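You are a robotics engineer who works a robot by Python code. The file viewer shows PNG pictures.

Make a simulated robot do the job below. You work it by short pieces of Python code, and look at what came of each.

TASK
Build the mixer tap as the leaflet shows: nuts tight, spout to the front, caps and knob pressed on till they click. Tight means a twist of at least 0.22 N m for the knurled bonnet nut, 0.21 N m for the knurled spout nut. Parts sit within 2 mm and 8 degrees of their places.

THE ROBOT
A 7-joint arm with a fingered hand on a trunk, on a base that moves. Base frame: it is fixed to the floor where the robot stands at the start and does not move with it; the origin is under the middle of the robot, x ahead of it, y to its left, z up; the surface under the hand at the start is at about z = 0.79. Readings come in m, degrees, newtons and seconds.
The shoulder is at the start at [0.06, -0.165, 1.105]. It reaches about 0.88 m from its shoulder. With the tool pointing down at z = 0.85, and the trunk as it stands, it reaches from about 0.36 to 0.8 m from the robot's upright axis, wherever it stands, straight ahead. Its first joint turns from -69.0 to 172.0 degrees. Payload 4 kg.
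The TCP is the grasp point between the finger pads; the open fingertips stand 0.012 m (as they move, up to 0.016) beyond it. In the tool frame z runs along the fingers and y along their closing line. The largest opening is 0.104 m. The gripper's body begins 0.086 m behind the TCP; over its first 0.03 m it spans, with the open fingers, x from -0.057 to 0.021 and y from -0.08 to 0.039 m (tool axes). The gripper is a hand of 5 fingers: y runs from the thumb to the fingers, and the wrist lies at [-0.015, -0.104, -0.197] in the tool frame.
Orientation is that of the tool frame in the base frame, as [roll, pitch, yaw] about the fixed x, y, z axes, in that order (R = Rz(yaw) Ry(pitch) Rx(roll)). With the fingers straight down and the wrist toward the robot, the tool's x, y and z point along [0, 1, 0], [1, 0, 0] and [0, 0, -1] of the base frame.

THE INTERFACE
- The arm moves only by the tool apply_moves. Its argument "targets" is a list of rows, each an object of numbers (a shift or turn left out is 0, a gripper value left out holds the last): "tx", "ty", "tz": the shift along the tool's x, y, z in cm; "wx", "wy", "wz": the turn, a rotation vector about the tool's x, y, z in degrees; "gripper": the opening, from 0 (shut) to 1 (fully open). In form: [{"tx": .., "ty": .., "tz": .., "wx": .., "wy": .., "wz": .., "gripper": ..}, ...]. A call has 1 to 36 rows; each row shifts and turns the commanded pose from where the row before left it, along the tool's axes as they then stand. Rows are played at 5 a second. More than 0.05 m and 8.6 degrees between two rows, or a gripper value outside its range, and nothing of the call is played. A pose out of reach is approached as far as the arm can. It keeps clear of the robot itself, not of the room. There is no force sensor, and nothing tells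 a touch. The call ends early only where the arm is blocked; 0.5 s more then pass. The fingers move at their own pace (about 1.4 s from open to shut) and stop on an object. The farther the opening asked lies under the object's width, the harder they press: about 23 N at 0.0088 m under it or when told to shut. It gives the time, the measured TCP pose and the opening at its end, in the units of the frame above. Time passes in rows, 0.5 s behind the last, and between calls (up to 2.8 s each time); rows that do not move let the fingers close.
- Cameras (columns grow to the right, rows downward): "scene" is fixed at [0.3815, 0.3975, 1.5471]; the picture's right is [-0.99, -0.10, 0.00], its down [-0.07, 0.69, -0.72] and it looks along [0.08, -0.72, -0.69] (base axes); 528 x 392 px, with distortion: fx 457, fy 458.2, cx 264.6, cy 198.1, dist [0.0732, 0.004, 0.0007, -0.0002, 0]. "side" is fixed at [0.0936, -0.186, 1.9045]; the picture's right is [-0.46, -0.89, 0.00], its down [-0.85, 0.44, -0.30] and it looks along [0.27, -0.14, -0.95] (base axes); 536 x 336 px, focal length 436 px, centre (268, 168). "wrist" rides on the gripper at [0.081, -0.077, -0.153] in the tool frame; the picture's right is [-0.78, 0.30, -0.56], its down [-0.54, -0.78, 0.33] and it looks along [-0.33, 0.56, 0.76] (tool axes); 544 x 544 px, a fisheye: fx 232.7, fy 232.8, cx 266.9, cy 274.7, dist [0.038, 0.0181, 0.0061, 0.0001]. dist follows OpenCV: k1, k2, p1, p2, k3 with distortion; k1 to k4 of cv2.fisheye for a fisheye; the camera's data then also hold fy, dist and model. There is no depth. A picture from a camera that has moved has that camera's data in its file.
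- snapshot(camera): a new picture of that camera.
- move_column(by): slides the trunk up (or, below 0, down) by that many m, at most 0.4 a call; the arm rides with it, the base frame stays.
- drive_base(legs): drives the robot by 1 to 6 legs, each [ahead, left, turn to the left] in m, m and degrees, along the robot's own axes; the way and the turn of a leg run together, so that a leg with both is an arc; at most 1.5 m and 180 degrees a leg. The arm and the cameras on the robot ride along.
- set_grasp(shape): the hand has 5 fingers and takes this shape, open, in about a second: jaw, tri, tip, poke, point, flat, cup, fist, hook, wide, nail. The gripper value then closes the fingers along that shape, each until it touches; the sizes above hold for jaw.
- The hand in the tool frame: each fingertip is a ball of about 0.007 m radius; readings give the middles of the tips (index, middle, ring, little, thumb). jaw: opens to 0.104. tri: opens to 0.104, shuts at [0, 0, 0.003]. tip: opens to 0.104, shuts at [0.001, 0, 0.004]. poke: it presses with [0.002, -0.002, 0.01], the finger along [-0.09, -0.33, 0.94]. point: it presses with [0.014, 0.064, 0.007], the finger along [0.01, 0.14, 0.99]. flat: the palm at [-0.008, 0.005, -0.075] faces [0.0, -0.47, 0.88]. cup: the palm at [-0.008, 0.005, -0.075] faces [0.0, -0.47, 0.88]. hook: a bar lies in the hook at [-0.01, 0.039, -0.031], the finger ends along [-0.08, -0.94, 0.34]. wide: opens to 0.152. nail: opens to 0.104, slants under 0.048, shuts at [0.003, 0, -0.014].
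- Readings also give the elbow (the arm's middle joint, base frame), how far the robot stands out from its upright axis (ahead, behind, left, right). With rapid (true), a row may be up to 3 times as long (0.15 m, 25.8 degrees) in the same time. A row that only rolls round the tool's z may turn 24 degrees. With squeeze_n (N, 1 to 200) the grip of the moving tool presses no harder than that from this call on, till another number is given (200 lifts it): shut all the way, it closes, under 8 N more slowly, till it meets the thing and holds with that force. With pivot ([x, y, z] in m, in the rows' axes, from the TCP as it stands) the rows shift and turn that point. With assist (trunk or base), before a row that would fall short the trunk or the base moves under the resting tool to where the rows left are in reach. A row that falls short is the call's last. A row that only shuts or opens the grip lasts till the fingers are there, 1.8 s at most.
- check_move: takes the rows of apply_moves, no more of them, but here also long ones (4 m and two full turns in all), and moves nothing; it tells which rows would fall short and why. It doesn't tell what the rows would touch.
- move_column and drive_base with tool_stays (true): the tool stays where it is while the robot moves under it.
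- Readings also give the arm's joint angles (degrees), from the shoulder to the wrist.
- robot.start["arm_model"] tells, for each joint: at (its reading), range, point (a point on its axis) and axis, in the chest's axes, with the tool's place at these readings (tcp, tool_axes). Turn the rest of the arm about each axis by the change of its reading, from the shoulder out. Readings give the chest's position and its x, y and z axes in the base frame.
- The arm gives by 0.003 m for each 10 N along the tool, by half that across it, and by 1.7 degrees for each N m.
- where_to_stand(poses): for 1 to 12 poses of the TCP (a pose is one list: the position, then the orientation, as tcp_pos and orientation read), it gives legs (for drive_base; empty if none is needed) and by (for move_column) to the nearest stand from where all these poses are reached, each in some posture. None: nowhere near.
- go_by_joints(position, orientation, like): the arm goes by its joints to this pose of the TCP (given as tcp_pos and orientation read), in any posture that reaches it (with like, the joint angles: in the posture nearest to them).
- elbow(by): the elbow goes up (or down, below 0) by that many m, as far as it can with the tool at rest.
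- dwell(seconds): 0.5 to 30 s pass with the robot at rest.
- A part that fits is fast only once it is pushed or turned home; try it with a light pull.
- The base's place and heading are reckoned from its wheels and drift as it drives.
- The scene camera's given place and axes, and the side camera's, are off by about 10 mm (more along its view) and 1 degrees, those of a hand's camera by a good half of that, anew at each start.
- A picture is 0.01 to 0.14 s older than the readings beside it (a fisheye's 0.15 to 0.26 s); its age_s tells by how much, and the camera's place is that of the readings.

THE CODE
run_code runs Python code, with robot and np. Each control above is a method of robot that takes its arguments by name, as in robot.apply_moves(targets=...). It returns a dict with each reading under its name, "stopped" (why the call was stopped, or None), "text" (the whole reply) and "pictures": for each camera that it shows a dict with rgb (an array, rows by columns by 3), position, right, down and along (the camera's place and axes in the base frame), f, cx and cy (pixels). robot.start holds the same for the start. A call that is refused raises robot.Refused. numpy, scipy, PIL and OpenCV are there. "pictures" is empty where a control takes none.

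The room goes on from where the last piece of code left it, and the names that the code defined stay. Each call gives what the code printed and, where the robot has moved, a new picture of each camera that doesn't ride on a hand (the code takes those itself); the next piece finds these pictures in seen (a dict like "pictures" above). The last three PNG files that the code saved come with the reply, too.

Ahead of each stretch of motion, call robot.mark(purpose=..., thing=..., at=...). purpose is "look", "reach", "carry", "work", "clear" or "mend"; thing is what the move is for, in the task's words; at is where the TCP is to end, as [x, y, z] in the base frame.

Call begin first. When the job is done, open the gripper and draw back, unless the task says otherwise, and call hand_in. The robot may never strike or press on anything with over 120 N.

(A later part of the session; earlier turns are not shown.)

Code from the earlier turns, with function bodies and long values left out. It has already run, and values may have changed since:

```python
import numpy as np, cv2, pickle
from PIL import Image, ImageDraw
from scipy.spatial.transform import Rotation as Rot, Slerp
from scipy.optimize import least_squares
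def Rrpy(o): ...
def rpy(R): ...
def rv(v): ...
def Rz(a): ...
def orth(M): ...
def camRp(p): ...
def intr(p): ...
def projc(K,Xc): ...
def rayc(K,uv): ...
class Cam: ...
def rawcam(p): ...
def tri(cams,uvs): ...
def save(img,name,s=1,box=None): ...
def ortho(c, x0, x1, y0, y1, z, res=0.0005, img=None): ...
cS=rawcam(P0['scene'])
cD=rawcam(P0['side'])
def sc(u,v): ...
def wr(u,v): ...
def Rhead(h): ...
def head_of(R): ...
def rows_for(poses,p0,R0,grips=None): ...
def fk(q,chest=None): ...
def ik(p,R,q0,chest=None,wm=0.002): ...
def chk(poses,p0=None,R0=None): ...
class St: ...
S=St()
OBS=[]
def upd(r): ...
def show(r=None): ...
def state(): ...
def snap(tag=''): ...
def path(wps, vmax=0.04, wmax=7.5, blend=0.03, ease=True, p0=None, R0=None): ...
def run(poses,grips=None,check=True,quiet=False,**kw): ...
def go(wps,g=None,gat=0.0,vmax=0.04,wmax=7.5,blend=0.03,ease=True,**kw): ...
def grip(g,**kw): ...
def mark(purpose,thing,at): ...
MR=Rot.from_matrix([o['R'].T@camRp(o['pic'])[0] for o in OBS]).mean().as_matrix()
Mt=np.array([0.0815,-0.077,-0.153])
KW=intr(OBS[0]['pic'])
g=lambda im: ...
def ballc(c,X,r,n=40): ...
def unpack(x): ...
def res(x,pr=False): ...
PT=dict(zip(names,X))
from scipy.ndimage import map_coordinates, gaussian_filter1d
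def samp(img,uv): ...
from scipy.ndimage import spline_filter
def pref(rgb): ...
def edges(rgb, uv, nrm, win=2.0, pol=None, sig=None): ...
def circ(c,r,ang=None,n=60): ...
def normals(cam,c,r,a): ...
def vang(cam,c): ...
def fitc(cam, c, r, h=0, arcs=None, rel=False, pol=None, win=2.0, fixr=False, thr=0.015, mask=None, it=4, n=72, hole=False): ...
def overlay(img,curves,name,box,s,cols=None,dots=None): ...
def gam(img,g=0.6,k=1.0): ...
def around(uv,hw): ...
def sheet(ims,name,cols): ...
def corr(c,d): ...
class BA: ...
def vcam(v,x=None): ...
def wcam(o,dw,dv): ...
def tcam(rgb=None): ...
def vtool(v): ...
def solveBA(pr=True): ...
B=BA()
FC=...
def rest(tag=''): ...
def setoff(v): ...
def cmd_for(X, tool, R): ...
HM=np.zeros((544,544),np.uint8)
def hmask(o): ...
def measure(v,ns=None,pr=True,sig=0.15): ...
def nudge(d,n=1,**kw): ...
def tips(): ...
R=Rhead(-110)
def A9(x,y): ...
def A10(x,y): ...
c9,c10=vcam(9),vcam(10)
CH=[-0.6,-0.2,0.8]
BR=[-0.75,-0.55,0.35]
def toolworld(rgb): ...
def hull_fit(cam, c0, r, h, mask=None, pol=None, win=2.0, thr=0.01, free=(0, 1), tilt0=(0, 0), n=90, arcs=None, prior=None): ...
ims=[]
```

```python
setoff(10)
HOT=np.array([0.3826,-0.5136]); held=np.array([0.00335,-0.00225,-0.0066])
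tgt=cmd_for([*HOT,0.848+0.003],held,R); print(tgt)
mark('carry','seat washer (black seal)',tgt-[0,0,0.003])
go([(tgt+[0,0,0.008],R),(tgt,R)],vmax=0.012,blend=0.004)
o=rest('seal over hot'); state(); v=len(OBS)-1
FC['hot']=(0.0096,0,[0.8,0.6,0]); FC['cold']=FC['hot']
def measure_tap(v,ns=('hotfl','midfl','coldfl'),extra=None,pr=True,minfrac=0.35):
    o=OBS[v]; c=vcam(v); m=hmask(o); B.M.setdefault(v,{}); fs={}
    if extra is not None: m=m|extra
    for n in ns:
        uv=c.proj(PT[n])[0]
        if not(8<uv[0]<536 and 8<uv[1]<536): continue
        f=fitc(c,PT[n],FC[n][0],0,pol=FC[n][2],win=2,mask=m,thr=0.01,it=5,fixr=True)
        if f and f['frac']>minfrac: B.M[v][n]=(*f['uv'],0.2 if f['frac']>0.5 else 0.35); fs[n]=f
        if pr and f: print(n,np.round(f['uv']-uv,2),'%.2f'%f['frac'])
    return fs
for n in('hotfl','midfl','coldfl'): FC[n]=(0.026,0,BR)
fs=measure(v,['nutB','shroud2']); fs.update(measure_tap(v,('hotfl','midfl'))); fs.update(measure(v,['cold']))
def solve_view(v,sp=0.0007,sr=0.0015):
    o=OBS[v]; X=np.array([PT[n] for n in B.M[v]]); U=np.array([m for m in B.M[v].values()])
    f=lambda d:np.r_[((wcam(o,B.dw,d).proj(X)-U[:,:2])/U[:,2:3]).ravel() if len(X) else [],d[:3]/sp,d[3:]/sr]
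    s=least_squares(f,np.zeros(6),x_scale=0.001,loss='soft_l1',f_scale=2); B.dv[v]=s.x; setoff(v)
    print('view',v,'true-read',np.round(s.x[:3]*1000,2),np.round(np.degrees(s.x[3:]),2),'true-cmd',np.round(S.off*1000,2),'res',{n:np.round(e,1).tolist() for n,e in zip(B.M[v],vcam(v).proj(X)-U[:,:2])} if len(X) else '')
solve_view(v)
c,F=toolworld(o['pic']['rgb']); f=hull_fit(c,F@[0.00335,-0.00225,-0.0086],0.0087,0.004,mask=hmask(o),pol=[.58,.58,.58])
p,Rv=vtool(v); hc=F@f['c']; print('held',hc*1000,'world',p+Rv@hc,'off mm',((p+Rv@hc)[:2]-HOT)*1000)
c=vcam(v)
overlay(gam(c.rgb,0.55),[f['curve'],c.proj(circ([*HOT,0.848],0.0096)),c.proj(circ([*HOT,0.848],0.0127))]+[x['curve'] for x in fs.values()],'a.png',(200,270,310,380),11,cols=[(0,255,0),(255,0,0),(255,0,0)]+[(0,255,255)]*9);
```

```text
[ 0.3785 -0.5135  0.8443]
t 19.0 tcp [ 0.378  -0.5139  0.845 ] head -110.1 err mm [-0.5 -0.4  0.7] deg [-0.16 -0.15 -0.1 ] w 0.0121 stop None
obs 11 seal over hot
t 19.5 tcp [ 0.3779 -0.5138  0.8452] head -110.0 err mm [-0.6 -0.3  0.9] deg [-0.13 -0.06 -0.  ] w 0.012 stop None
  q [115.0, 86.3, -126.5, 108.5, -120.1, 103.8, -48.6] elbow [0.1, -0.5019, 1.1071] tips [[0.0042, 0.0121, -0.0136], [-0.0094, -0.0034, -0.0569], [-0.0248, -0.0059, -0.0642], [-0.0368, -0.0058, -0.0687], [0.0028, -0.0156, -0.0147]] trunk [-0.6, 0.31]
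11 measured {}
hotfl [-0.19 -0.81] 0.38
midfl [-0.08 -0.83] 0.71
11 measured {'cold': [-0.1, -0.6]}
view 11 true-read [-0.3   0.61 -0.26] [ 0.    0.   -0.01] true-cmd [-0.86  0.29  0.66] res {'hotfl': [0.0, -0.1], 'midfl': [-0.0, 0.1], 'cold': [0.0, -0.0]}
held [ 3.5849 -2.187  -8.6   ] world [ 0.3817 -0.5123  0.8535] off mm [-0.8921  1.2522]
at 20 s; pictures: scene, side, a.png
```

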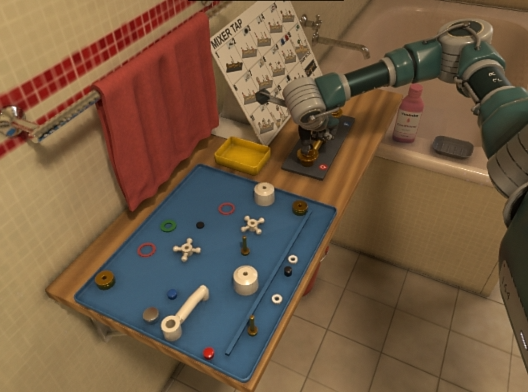

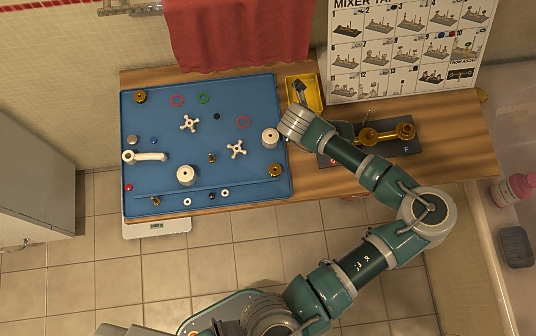

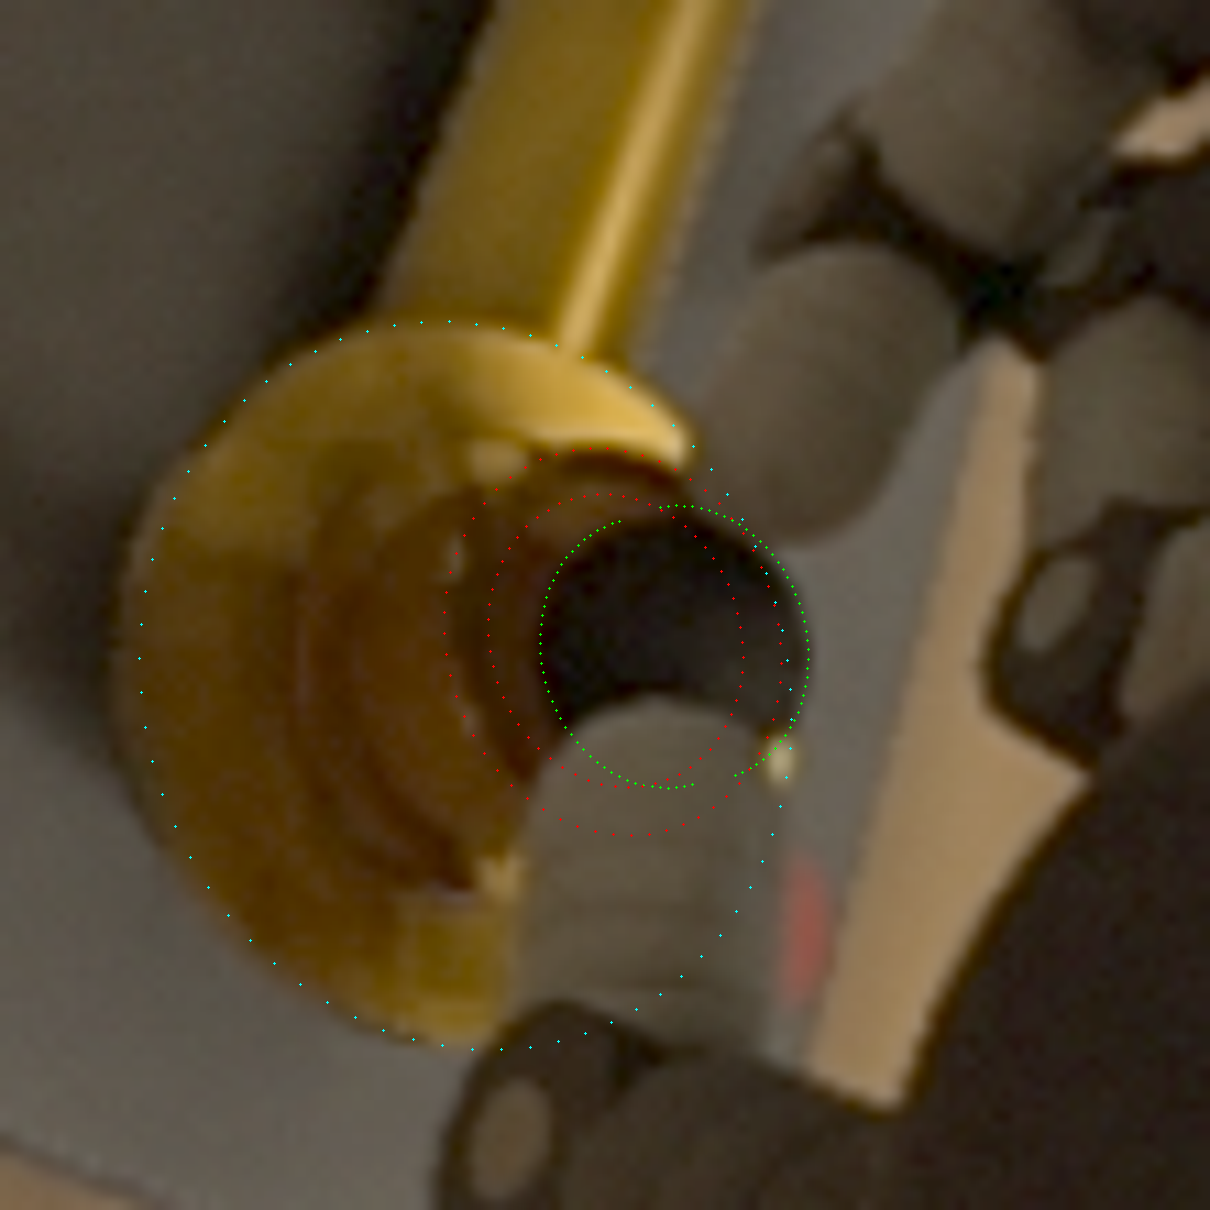

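```python
nudge([0.9,-1.25,-3.0],2)
o=rest('seal at hot rim'); v=len(OBS)-1; show()
def seal_check(v,AX,ns,z0=-0.0086,r=0.0087,h=0.004,x0=(0.0035,-0.0022)):
    o=OBS[v]
    fs=measure_tap(v,ns); solve_view(v)
    c,F=toolworld(o['pic']['rgb']); f=hull_fit(c,F@[*x0,z0],r,h,mask=hmask(o),pol=[.58,.58,.58])
    p,Rv=vtool(v); hc=F@f['c']; print('held',hc*1000,'world',p+Rv@hc,'off mm',((p+Rv@hc)[:2]-AX)*1000)
    c=vcam(v)
    overlay(gam(c.rgb,0.55),[f['curve'],c.proj(circ([*AX,0.848],0.0096)),c.proj(circ([*AX,0.848],0.0127))]+[x['curve'] for x in fs.values()],'a.png',(200,270,310,380),11,cols=[(0,255,0),(255,0,0),(255,0,0)]+[(0,255,255)]*9)
    return (p+Rv@hc)
seal_check(v,HOT,('hotfl','midfl','cold'));
```

```text
t 20.3 tcp [ 0.3795 -0.5143  0.8444] head -110.0 err mm [0.1 0.4 3.1] deg [-0.16 -0.15 -0.  ] w 0.0116 stop None
obs 12 seal at hot rim
t 20.8 tcp [ 0.3795 -0.5143  0.8444] head -110.0 err mm [0.1 0.4 3.1] deg [-0.07 -0.19 -0.  ] w 0.0116 stop None
hotfl [-1.57 -0.17] 0.32
midfl [ 0.37 -0.78] 0.64
cold [ 0.44 -0.7 ] 0.89
view 12 true-read [-0.06  0.48 -0.69] [ 0.04 -0.01  0.  ] true-cmd [0.08 0.91 2.42] res {'midfl': [0.0, 0.0], 'cold': [-0.1, 0.0]}
held [ 3.5205 -2.5517 -8.6   ] world [ 0.3836 -0.5126  0.8523] off mm [0.9942 0.9741]
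at 21 s; pictures: scene, side, a.png
```

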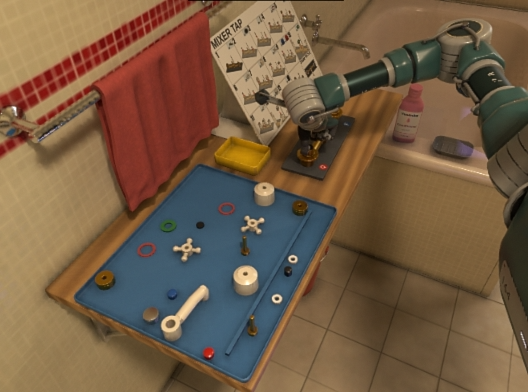

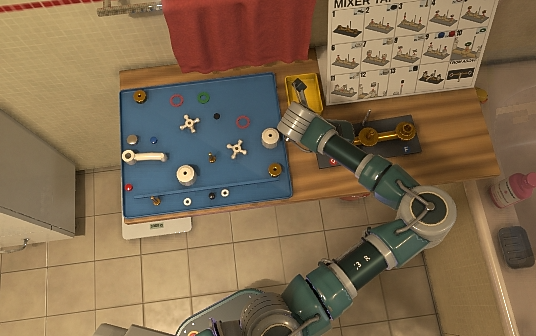

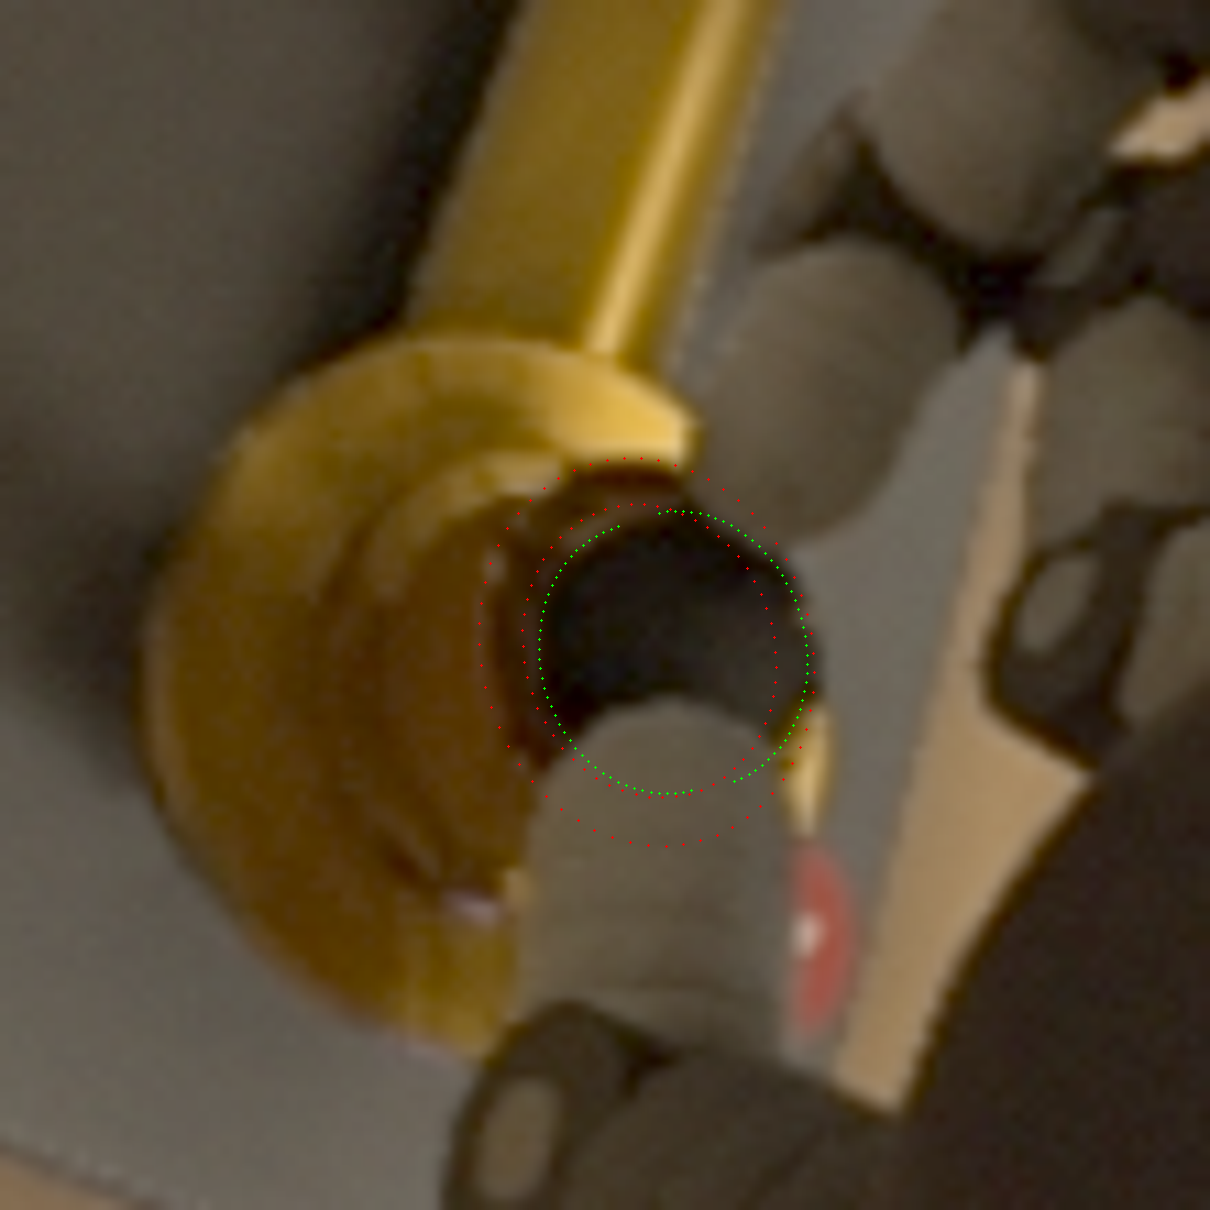

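```python
# leaflet plane from its corners
obsL={'Lbl':{9:wr(337,517),10:wr(290,652),4:None,'D':sc(979,316),'S':sc(795,432),2:wr(683,437)},
      'Lbr':{9:wr(635,272),10:wr(650,292),'D':sc(1425,262),'S':sc(970,228),2:wr(869,424)},
      'Ltl':{1:wr(991,466),2:wr(777,66)},'Ltr':{1:wr(1128,620),2:wr(947,213)}}
for n,d in obsL.items():
    d={k:v for k,v in d.items() if v}
    X,e=tri([vcam(k) for k in d],list(d.values())); print(n,X,e); PT[n]=X
Lp=np.array([PT[n] for n in obsL]); L0=Lp.mean(0); u_,s_,vt=np.linalg.svd(Lp-L0); LN=vt[2]*np.sign(-vt[2][0]); print(LN,(Lp-L0)@LN)
def onplane(c,uv,P0_,N):
    d=c.ray(uv); t=((P0_-c.p)@N)/(d@N); return c.p+d*t[:,None]
def leaf_ortho(c,res=0.0004):
    ex=PT['Lbr']-PT['Lbl']; W=np.linalg.norm(ex); ex=ex-LN*(ex@LN); ex/=np.linalg.norm(ex); ey=np.cross(LN,ex); ey*=np.sign(ey[2]); H=(PT['Ltl']-PT['Lbl'])@ey
    o0=PT['Lbl']-LN*((PT['Lbl']-L0)@LN)
    a,b=np.meshgrid(np.arange(-0.005,W+0.005,res),np.arange(H+0.005,-0.005,-res))
    uv=c.proj(o0+a.reshape(-1,1)*ex+b.reshape(-1,1)*ey).astype(np.float32)
    return cv2.remap(c.rgb,uv[:,0].reshape(a.shape),uv[:,1].reshape(a.shape),cv2.INTER_CUBIC)
sheet([Image.fromarray(gam(leaf_ortho(vcam(v),0.0005),0.8)) for v in (9,10,2,'D')],'a.png',2)
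```

```text
Lbl [ 0.4919 -0.5625  0.8072] [array([ 1.1, -2.4]), array([ 2.4, -0.2]), array([-0.7, -0. ]), array([0.7, 2.1]), array([-0.1, -2.2])]
Lbr [ 0.3488 -0.971   0.7884] [array([-0.5, -0.5]), array([-0.1, -0.7]), array([-0.2,  1.1]), array([ 0.3, -0.2]), array([-0.2,  0. ])]
Ltl [ 0.6383 -0.6303  1.0504] [array([0.1, 0.3]), array([-0.3, -0.3])]
Ltr [ 0.4963 -1.0214  1.0515] [array([-0. , -0.1]), array([0.1, 0.1])]
[-0.8027  0.2742  0.5296] [ 0.0036 -0.0034 -0.0038  0.0036]
at 21 s; pictures: a.png
```

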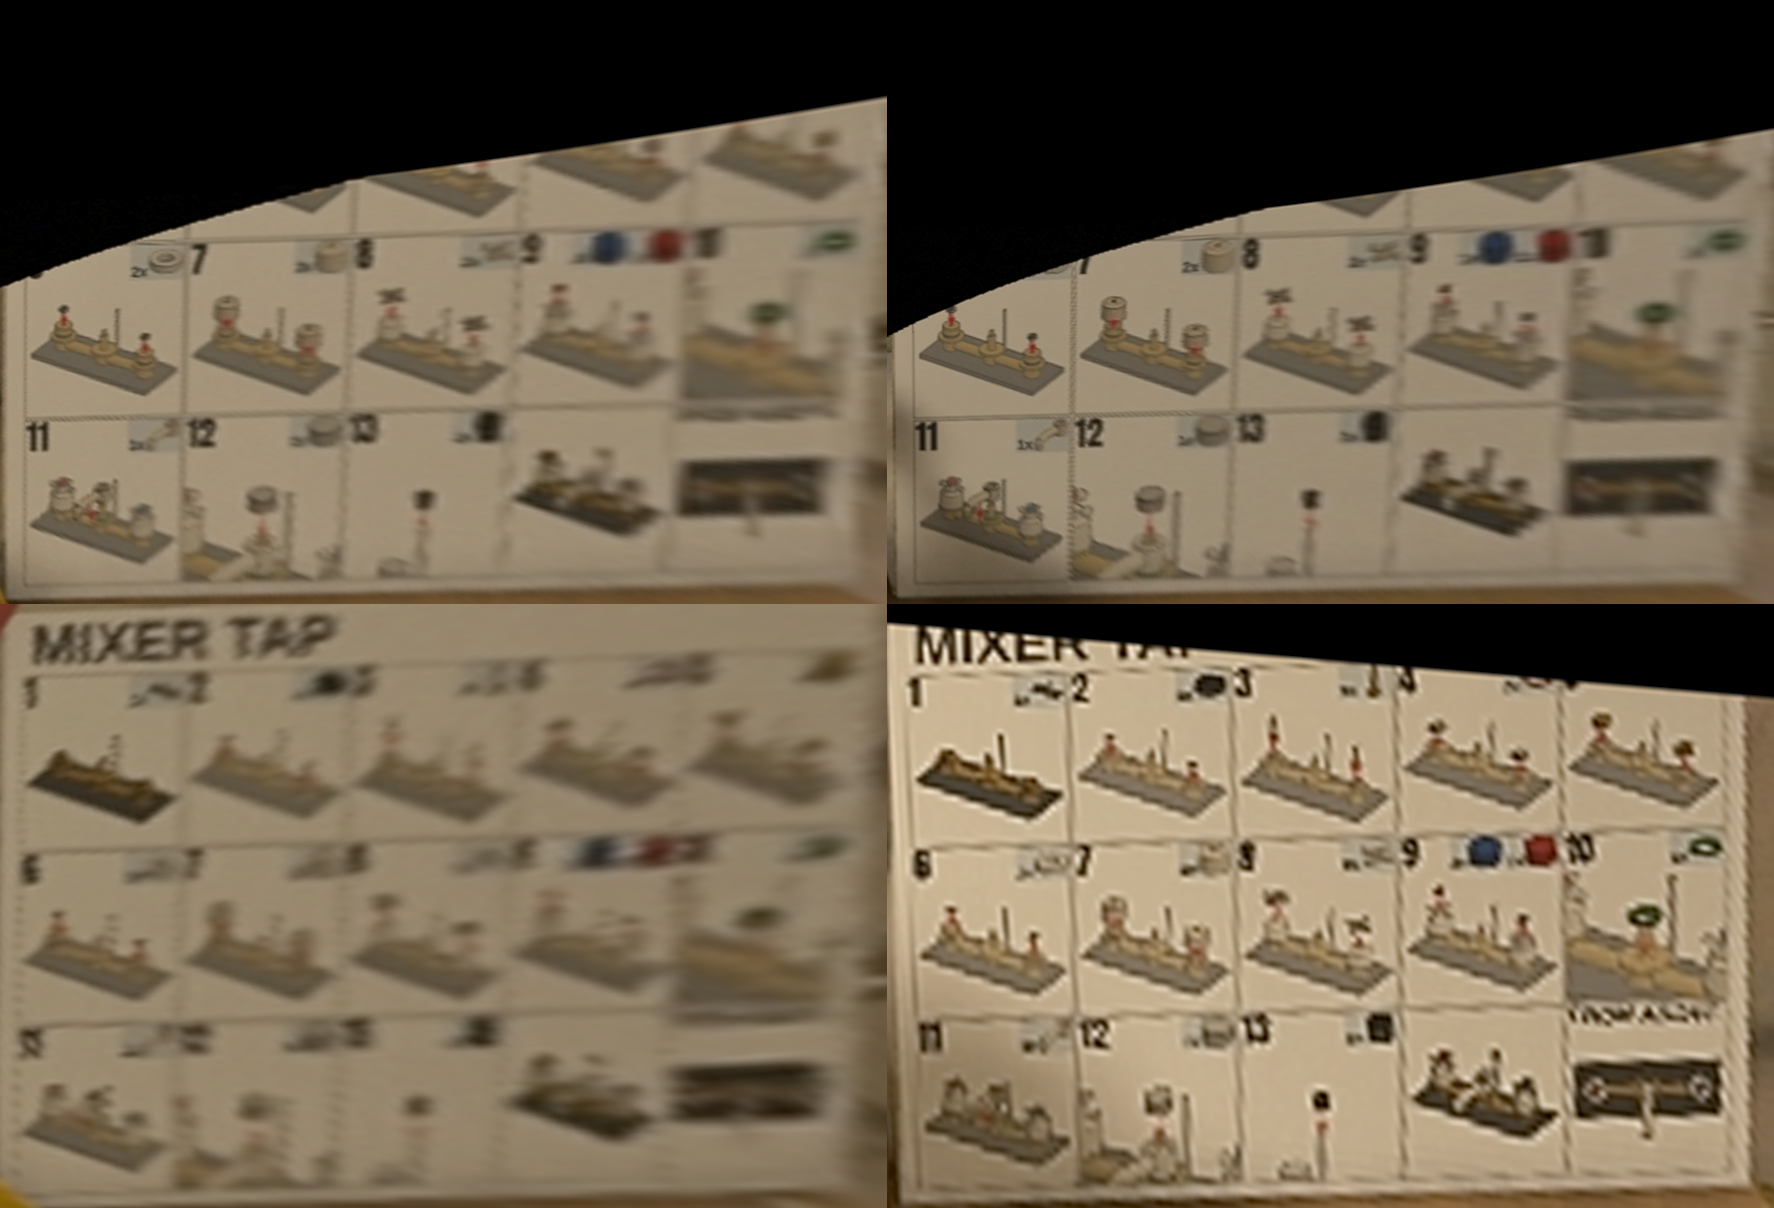

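```python
lib6 = r'''
LM={}
def gray(v):
    o=OBS[v]
    if 'g' not in o: o['g']=spline_filter(np.log(o['pic']['rgb'].astype(float).mean(2)+10),order=3)
    return o['g']
def gs(g,uv): return map_coordinates(g,[uv[...,1],uv[...,0]],order=3,mode='nearest',prefilter=False)
_g=np.stack(np.meshgrid(np.arange(-6,7.),np.arange(-6,7.)),-1).reshape(-1,2); _w=np.exp(-(_g**2).sum(1)/(2*4.5**2))
_A=np.c_[np.ones(len(_g)),_g]*_w[:,None]; _Pj=np.eye(len(_g))-_A@np.linalg.pinv(_A)
def _n(a):
    a=(a*_w)@_Pj; return a/(np.linalg.norm(a,axis=-1,keepdims=True)+1e-9)
def track(n,v,c,m,rng=2):
    L=LM[n]; X=PT[n]; uv=c.proj(X)[0]
    if not(9<uv[0]<534 and 9<uv[1]<534): return None
    g=uv+_g
    if m[g[:,1].round().astype(int),g[:,0].round().astype(int)].any(): return None
    if abs((c.p-X)@L['N'])/np.linalg.norm(c.p-X)<0.12: return None
    cr=vcam(L['v']); ur=cr.proj(onplane(c,g,X,L['N']))-cr.proj(X)+L['uv']
    if ur.min()<1 or ur.max()>542 or HM[ur[:,1].round().astype(int),ur[:,0].round().astype(int)].any(): return None
    T=_n(gs(gray(L['v']),ur)); G=gray(v)
    sh=np.stack(np.meshgrid(np.arange(-rng,rng+.1,0.5),np.arange(-rng,rng+.1,0.5)),-1).reshape(-1,2)
    cc=_n(gs(G,g[None]+sh[:,None]))@T; d=sh[cc.argmax()]
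    for it in range(4):
        I=_n(gs(G,g[None]+(d+np.array([[0,0],[.1,0],[0,.1],[-.1,0],[0,-.1]]))[:,None]))
        J=np.stack([I[1]-I[3],I[2]-I[4]],1)/0.2; d=d+np.clip(np.linalg.lstsq(J,T-I[0],rcond=None)[0],-.5,.5)
    q=float(I[0]@T); ev=np.linalg.eigvalsh(J.T@J)[0]
    if q<0.85 or np.abs(d).max()>rng+0.3: return None
    return uv+d,float(max(0.1,0.35*np.sqrt(2*(1-q)/ev)))
def track_all(v,rng=2,ns=None):
    c=vcam(v); m=hmask(OBS[v]); k=0; B.M.setdefault(v,{})
    for n in (ns or LM):
        if LM[n]['v']==v: continue
        r=track(n,v,c,m,rng)
        if r and r[1]<0.5: B.M[v][n]=(*r[0],r[1]); k+=1
        else: B.M[v].pop(n,None)
    return k
def new_landmarks(v,poly,P0_,N,nmax=25,md=12,q=0.03):
    o=OBS[v]; m=np.zeros((544,544),np.uint8); cv2.fillPoly(m,[np.round(poly).astype(np.int32)],1)
    m&=cv2.erode((~hmask(o)).astype(np.uint8),np.ones((21,21),np.uint8)); m[:12]=0; m[:,:12]=0
    cs=cv2.goodFeaturesToTrack(cv2.cvtColor(o['pic']['rgb'],cv2.COLOR_RGB2GRAY),nmax,q,md,mask=m,blockSize=7); out=[]
    for uv in cs[:,0].astype(float):
        n='L%d'%len(LM); LM[n]=dict(v=v,uv=uv,N=np.array(N,float)); PT[n]=onplane(vcam(v),uv,P0_,N)[0]; B.M[v][n]=(*uv,0.1); out.append(n)
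    return out
def solveBA(pr=True,show=None):
    vs=[v for v in B.M if v not in('S','D') and B.M[v] and v not in B.skip]; al=[v for v in ('S','D') if v in B.M]+vs
    ns=sorted({n for v in al for n in B.M[v]}); ni={n:i for i,n in enumerate(ns)}
    x0=np.r_[B.dw,B.ds,B.dd,np.concatenate([B.dv.get(v,np.zeros(6)) for v in vs]),np.concatenate([PT[n] for n in ns])]
    o1=18+6*len(vs); idx={v:np.array([ni[n] for n in B.M[v]]) for v in al}; U={v:np.array([m[:2] for m in B.M[v].values()]) for v in al}; W={v:np.array([m[2] for m in B.M[v].values()]) for v in al}
    P0_=np.array([PT[n] for n in ns]); TA=np.array([a for a,b in B.tips]); TB=np.array([b for a,b in B.tips])
    def cam(v,x): return corr(cS,x[6:12]) if v=='S' else corr(cD,x[12:18]) if v=='D' else wcam(OBS[v],x[:6],x[18+6*vs.index(v):24+6*vs.index(v)])
    pw=np.r_[1/np.array([.006,.006,.02]),[100]*3,[50]*12,np.concatenate([np.repeat(1/np.array(B.sig.get(v,B.sig0)),3) for v in vs]),np.full(3*len(ns),1/0.03)]
    xp=np.r_[np.zeros(o1),P0_.ravel()]; x=x0.copy(); eps=1e-6; det={}
    for it in range(8):
        H=np.diag(pw**2); gv=pw**2*(x-xp); X=x[o1:].reshape(-1,3)
        for v in al:
            c=cam(v,x); Xv=X[idx[v]]; u=c.proj(Xv); e=u-U[v]; det[v]=e
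            ci=list(range(6,12)) if v=='S' else list(range(12,18)) if v=='D' else list(range(6))+list(range(18+6*vs.index(v),24+6*vs.index(v)))
            Jc=[]
            for k in ci: y=x.copy(); y[k]+=eps; Jc.append((cam(v,y).proj(Xv)-u)/eps)
            J=np.concatenate([np.stack(Jc,-1),np.stack([(c.proj(Xv+eps*np.eye(3)[k])-u)/eps for k in range(3)],-1)],-1)
            w=1/W[v]**2/(1+((e/W[v][:,None])**2).sum(1)/6)
            for j in range(len(Xv)):
                ii=ci+[o1+3*idx[v][j]+k for k in range(3)]; H[np.ix_(ii,ii)]+=w[j]*J[j].T@J[j]; gv[ii]+=w[j]*J[j].T@e[j]
        ft=lambda d:(corr(Cam(KW,MR,Mt),d).proj(TA)-TB).ravel()/0.6
        e=ft(x[:6]); det['tips']=e*0.6; J=np.stack([(ft(x[:6]+eps*np.eye(6)[k])-e)/eps for k in range(6)],1); H[:6,:6]+=J.T@J; gv[:6]+=J.T@e
        x=x-np.linalg.solve(H,gv)
    B.dw,B.ds,B.dd=x[:6],x[6:12],x[12:18]; B.det=det; B.sd=np.sqrt(np.diag(np.linalg.inv(H)))
    for i,v in enumerate(vs): B.dv[v]=x[18+6*i:24+6*i]
    for i,n in enumerate(ns): PT[n]=x[o1+3*i:o1+3*i+3]
    B.psd={n:B.sd[o1+3*i:o1+3*i+3] for i,n in enumerate(ns)}
    if pr:
        print('dw',B.dw[:3]*1000,np.degrees(B.dw[3:]),'cam in tool',tcam().p,'tips rms %.2f'%np.sqrt((det['tips']**2).mean()))
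        for v in (show or al):
            if v in('S','D'): print(v,'rms %.2f'%np.sqrt((det[v]**2).mean()))
            else:
                p,R=vtool(v); o=OBS[v]
                print(v,'med %.2f'%np.median(np.abs(det[v])),'n',len(det[v]),'true-read',np.round(B.dv[v][:3]*1000,1),np.round(np.degrees(B.dv[v][3:]),2),'true-cmd',np.round((p-o['cp'])*1000,1),np.round(Rot.from_matrix(R@o['cR'].T).as_rotvec(degrees=True),2))
def solve_view(v,sp=0.001,sr=0.0015,pr=True):
    o=OBS[v]; B.M.setdefault(v,{}); X=np.array([PT[n] for n in B.M[v]]).reshape(-1,3); U=np.array([m for m in B.M[v].values()]).reshape(-1,3)
    f=lambda d:np.r_[((wcam(o,B.dw,d).proj(X)-U[:,:2])/U[:,2:3]).ravel(),d[:3]/sp,d[3:]/sr]
    s=least_squares(f,B.dv.get(v,np.zeros(6)),x_scale=0.001,loss='soft_l1',f_scale=1.5); B.dv[v]=s.x; setoff(v)
    if pr:
        e=vcam(v).proj(X)-U[:,:2]
        print('view',v,'n',len(X),'med %.2f'%(np.median(np.abs(e)) if len(X) else 0),'true-read',np.round(s.x[:3]*1000,2),np.round(np.degrees(s.x[3:]),2),'true-cmd',np.round(S.off*1000,2),{n:np.round(x,1).tolist() for n,x in zip(B.M[v],e) if n[0]!='L'})
'''
open('lib6.py','w').write(lib6); exec(lib6)
B.skip={6}; B.sig0=(0.0006,0.0012); B.sig={1:(0.004,0.015),2:(0.005,0.02),8:(0.001,0.002)}
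polyL=vcam(10).proj(np.array([PT['Lbl']+(PT['Ltl']-PT['Lbl'])*a+(PT['Lbr']-PT['Lbl'])*b for a,b in [(0.04,0.03),(0.04,.3),(0.06,0.75),(0.3,0.8),(0.7,0.8),(0.7,0.4),(0.7,0.03),(0.35,0.03)]]))
l1=new_landmarks(10,polyL,L0,LN,30,13)
l2=new_landmarks(9,np.array([wr(585,695),wr(635,695),wr(635,745),wr(585,745)]),np.array([0,0,0.8]),[0,0,1],1)
l2+=new_landmarks(10,np.array([wr(610,415),wr(645,415),wr(645,445),wr(610,445)]),np.array([0,0,0.8]),[0,0,1],1)
l2+=new_landmarks(10,np.array([wr(370,860),wr(400,860),wr(400,890),wr(370,890)]),np.array([0,0,0.8]),[0,0,1],1)
for rep in range(2):
    print([(v,track_all(v,3 if rep==0 else 2)) for v in (9,10,11,12,8,5,4,2)])
    solveBA(rep==1)
XL=np.array([PT[n] for n in l1 if sum(n in B.M[v] for v in B.M)>3]); L0=XL.mean(0); vt=np.linalg.svd(XL-L0)[2]; LN=vt[2]*np.sign(-vt[2][0]); print(LN,np.round((XL-L0)@LN*1000,1))
for n in ('hot','hotfl','midfl','spig','cold','coldfl','rodtop','C','F'): print(n,PT[n],B.psd[n]*1000)
overlay(gam(OBS[12]['pic']['rgb'],0.7),[np.array([m[:2] for m in B.M[12].values()])],'a.png',(0,0,544,544),2.5);
```

```text
[(9, 30), (10, 0), (11, 28), (12, 28), (8, 13), (5, 9), (4, 13), (2, 21)]
[(9, 30), (10, 0), (11, 28), (12, 28), (8, 13), (5, 9), (4, 13), (2, 22)]
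dw [ 6.1554 -4.6379 18.9388] [ 0.3034 -0.1033 -0.2596] cam in tool [ 0.0729 -0.061  -0.1436] tips rms 0.36
S rms 0.18
D rms 0.31
0 med 0.08 n 24 true-read [-0.2 -0.   0.2] [-0.    0.01  0.01] true-cmd [-0.2 -0.   0.2] [-0.    0.01  0.01]
1 med 0.06 n 16 true-read [ 0.4 -0.8 -0.8] [-0.04  0.1  -0.07] true-cmd [-0.4  0.7  0.1] [-0.02 -0.04 -0.17]
2 med 0.07 n 40 true-read [ 2.2 -0.6  3.2] [-0.02  0.14  1.03] true-cmd [0.5 2.4 5.8] [-0.19  0.    1.13]
4 med 0.07 n 26 true-read [0.4 0.  0.1] [ 0.   -0.03 -0.03] true-cmd [0.5 1.1 1.5] [-0.13 -0.09 -0.04]
5 med 0.03 n 19 true-read [-0.1 -0.1  0.1] [ 0.02 -0.06 -0.01] true-cmd [-0.9  1.8  2.2] [-0.11 -0.12 -0.01]
8 med 0.04 n 22 true-read [-0.6 -0.  -0.4] [ 0.04 -0.04 -0.02] true-cmd [-0.6  1.3  1.1] [-0.13 -0.2  -0.02]
9 med 0.03 n 42 true-read [-0.2  0.2  0.2] [-0.    0.05  0.  ] true-cmd [-1.7  1.2  0.4] [-0.16 -0.1   0.  ]
10 med 0.02 n 40 true-read [ 0.8 -0.5  0.3] [ 0.01  0.04 -0.  ] true-cmd [ 0.4 -1.3  0.5] [-0.15 -0.12 -0.  ]
11 med 0.02 n 31 true-read [-0.2  0.6  0.2] [-0.02 -0.04  0.01] true-cmd [-0.8  0.2  1.1] [-0.15 -0.1   0.01]
12 med 0.02 n 30 true-read [-0.3  0.  -0.9] [-0.04  0.06  0.03] true-cmd [-0.1  0.5  2.3] [-0.1  -0.13  0.03]
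[-0.8183  0.2916  0.4953] [-0.5  0.4  0.1  0.  -0.4 -0.2  0.1 -0.1  0.1  0.1  0.1  0.1  0.   0.   0.2  0.  -0.2  0.  -0.1 -0.1  0.   0.1 -0.   0.6 -0.1 -0.2]
hot [ 0.3826 -0.514   0.8484] [0.4866 0.5243 0.6763]
hotfl [ 0.3828 -0.5137  0.8307] [0.4884 0.4267 0.6958]
midfl [ 0.3523 -0.6097  0.83  ] [0.7141 0.7263 0.9272]
spig [ 0.3516 -0.6108  0.8732] [1.9357 2.5205 2.3994]
cold [ 0.3219 -0.7045  0.8482] [0.982  1.2623 1.0347]
coldfl [ 0.3226 -0.7066  0.8296] [1.0131 1.4148 1.2741]
rodtop [ 0.3957 -0.6235  0.8995] [0.7031 1.0732 0.9172]
C [ 0.3422 -0.5013  0.8004] [0.5004 0.4877 0.7184]
F [ 0.2825 -0.6927  0.8008] [0.9996 1.8446 1.4603]
at 21 s; pictures: a.png
```

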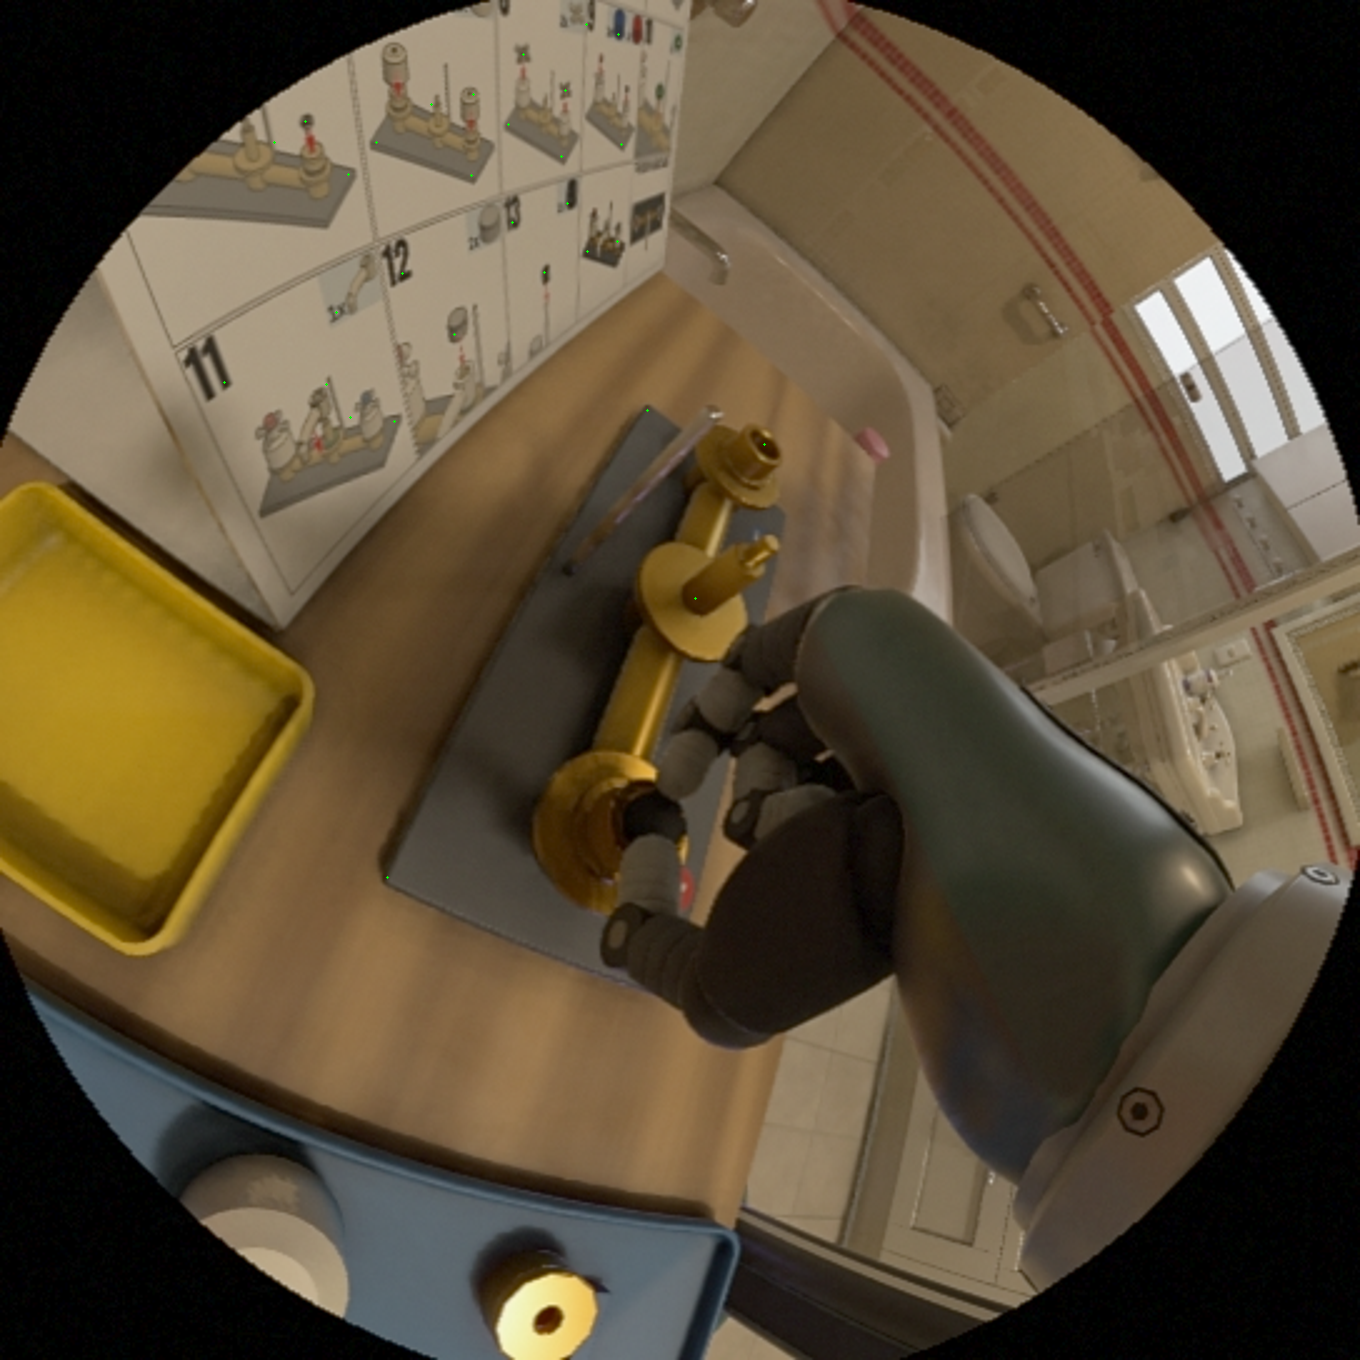

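```python
def axis(n): return (PT[n][:2]+PT[n+'fl'][:2])/2
def look(tag='',dwell=True,pr=True):
    o=rest(tag) if dwell else snap(tag); v=len(OBS)-1
    k=track_all(v,3); solve_view(v,pr=False); k=track_all(v,1); solve_view(v,pr=pr); return v
def held_disc(v,x0,r,h,pol=[.58,.58,.58],free=(0,1),mask=None,**kw):
    o=OBS[v]; c,F=toolworld(o['pic']['rgb']); f=hull_fit(c,F@np.asarray(x0),r,h,mask=hmask(o) if mask is None else mask,pol=pol,free=free,**kw); f['t']=F@f['c']
    p,Rv=vtool(v); f['w']=p+Rv@f['t']; return f
for v in (9,10,11,12):
    f=held_disc(v,[0.0035,-0.0022,-0.0086],0.0087,0.004); print(v,f['t']*1000,f['w'],(f['w'][:2]-axis('hot'))*1000)
d=-(f['w'][:2]-axis('hot'))*1000
nudge([d[0]*0.7,d[1],-2.2],2); v=look('seal at hot rim'); show()
f=held_disc(v,[0.0035,-0.0022,-0.0086],0.0087,0.004); print(v,f['t']*1000,f['w'],(f['w'][:2]-axis('hot'))*1000)
c=vcam(v); overlay(gam(c.rgb,0.55),[f['curve'],c.proj(circ([*axis('hot'),0.8484],0.0096))],'a.png',(200,270,310,380),11,cols=[(0,255,0),(255,0,0)]);
```

```text
9 [ 2.4511 -1.0051 -8.6   ] [ 0.3789 -0.4287  0.904 ] [-3.8375 85.1699]
10 [ 3.3928 -2.2655 -8.6   ] [ 0.3853 -0.5103  0.8771] [2.6079 3.5341]
11 [ 3.6491 -2.2181 -8.6   ] [ 0.3818 -0.5124  0.854 ] [-0.9078  1.488 ]
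12 [ 3.5841 -2.6112 -8.6   ] [ 0.3835 -0.513   0.8521] [0.7525 0.8652]
t 21.3 tcp [ 0.3796 -0.5143  0.8441] head -110.0 err mm [0.8 1.3 5. ] deg [-0.07 -0.19 -0.  ] w 0.0119 stop None
obs 13 seal at hot rim
view 13 n 28 med 0.02 true-read [-0.27  0.08 -0.92] [-0.01  0.05  0.07] true-cmd [0.6  1.28 4.  ] {}
t 21.8 tcp [ 0.3797 -0.5144  0.844 ] head -110.0 err mm [0.9 1.2 4.9] deg [-0.1  -0.28 -0.  ] w 0.0119 stop None
13 [ 3.5956 -2.5434 -8.6   ] [ 0.3836 -0.5131  0.8517] [0.9159 0.7355]
at 22 s; pictures: scene, side, a.png
```

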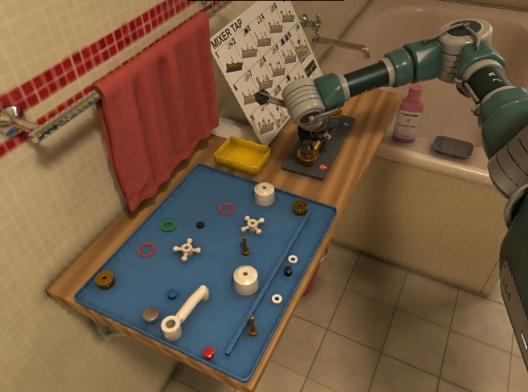

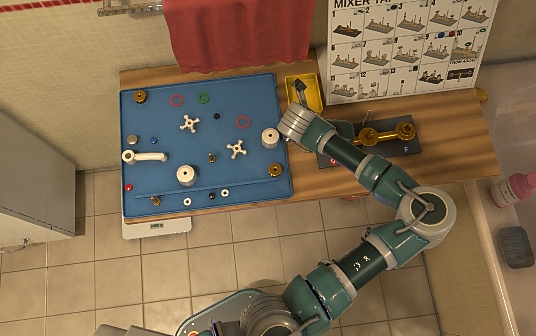

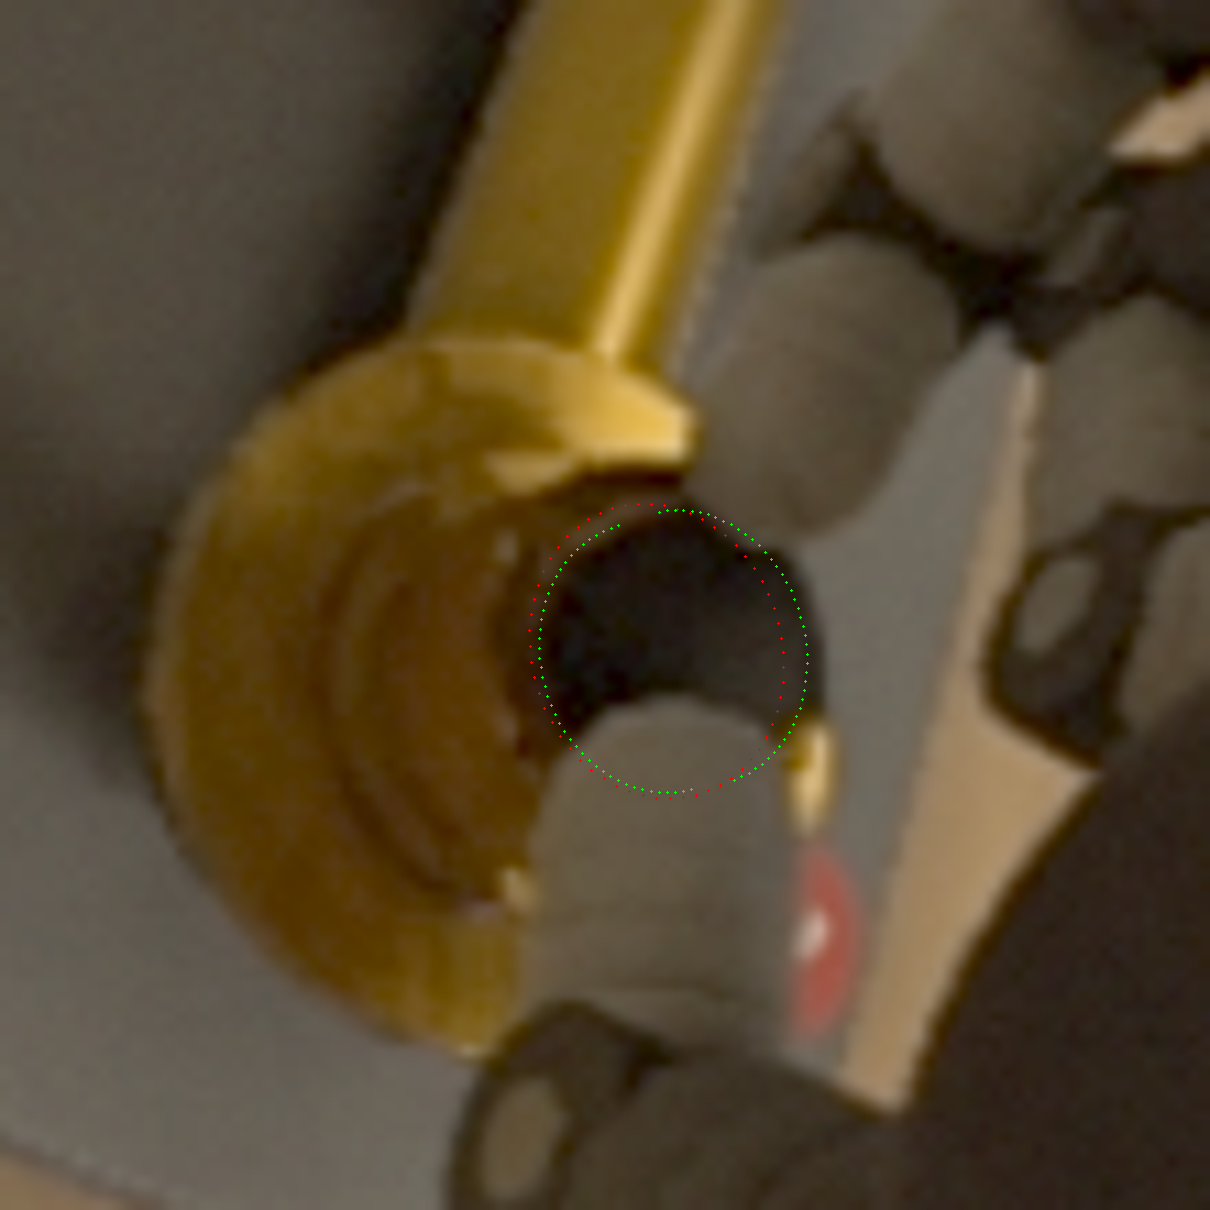

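```python
nudge([0.0,0.0,3.6],2); v=look('seal eased'); show()
def rep(v,AX,zs=(-0.0086,-0.0069)):
    for z in zs:
        f=held_disc(v,[0.0035-(z+0.0086)*0.51,-0.0024+(z+0.0086)*0.44,z],0.0087,0.004); print(v,f['t']*1000,f['w'],(f['w'][:2]-AX)*1000)
    c=vcam(v); overlay(gam(c.rgb,0.55),[f['curve'],c.proj(circ([*AX,0.8484],0.0096))],'a.png',(200,270,310,380),11,cols=[(0,255,0),(255,0,0)]);
rep(v,axis('hot')); print(tips())
```

```text
t 22.5 tcp [ 0.3792 -0.5145  0.844 ] head -110.1 err mm [0.4 1.1 1.3] deg [-0.03 -0.09 -0.1 ] w 0.0116 stop None
obs 14 seal eased
view 14 n 28 med 0.03 true-read [ 0.01 -0.48 -0.51] [ 0.03 -0.05  0.09] true-cmd [0.27 0.62 0.9 ] {}
t 23.0 tcp [ 0.3791 -0.5145  0.8441] head -110.1 err mm [0.3 1.1 1.4] deg [-0.13 -0.06 -0.1 ] w 0.0116 stop None
14 [ 3.447  -2.5717 -8.6   ] [ 0.3832 -0.5137  0.8522] [0.4782 0.1486]
14 [ 2.4969 -1.223  -6.9   ] [ 0.3819 -0.5147  0.8505] [-0.8728 -0.7966]
[[  4.2  12.1 -13.6]
 [  1.3 -15.1 -13.8]]
at 23 s; pictures: scene, side, a.png
```

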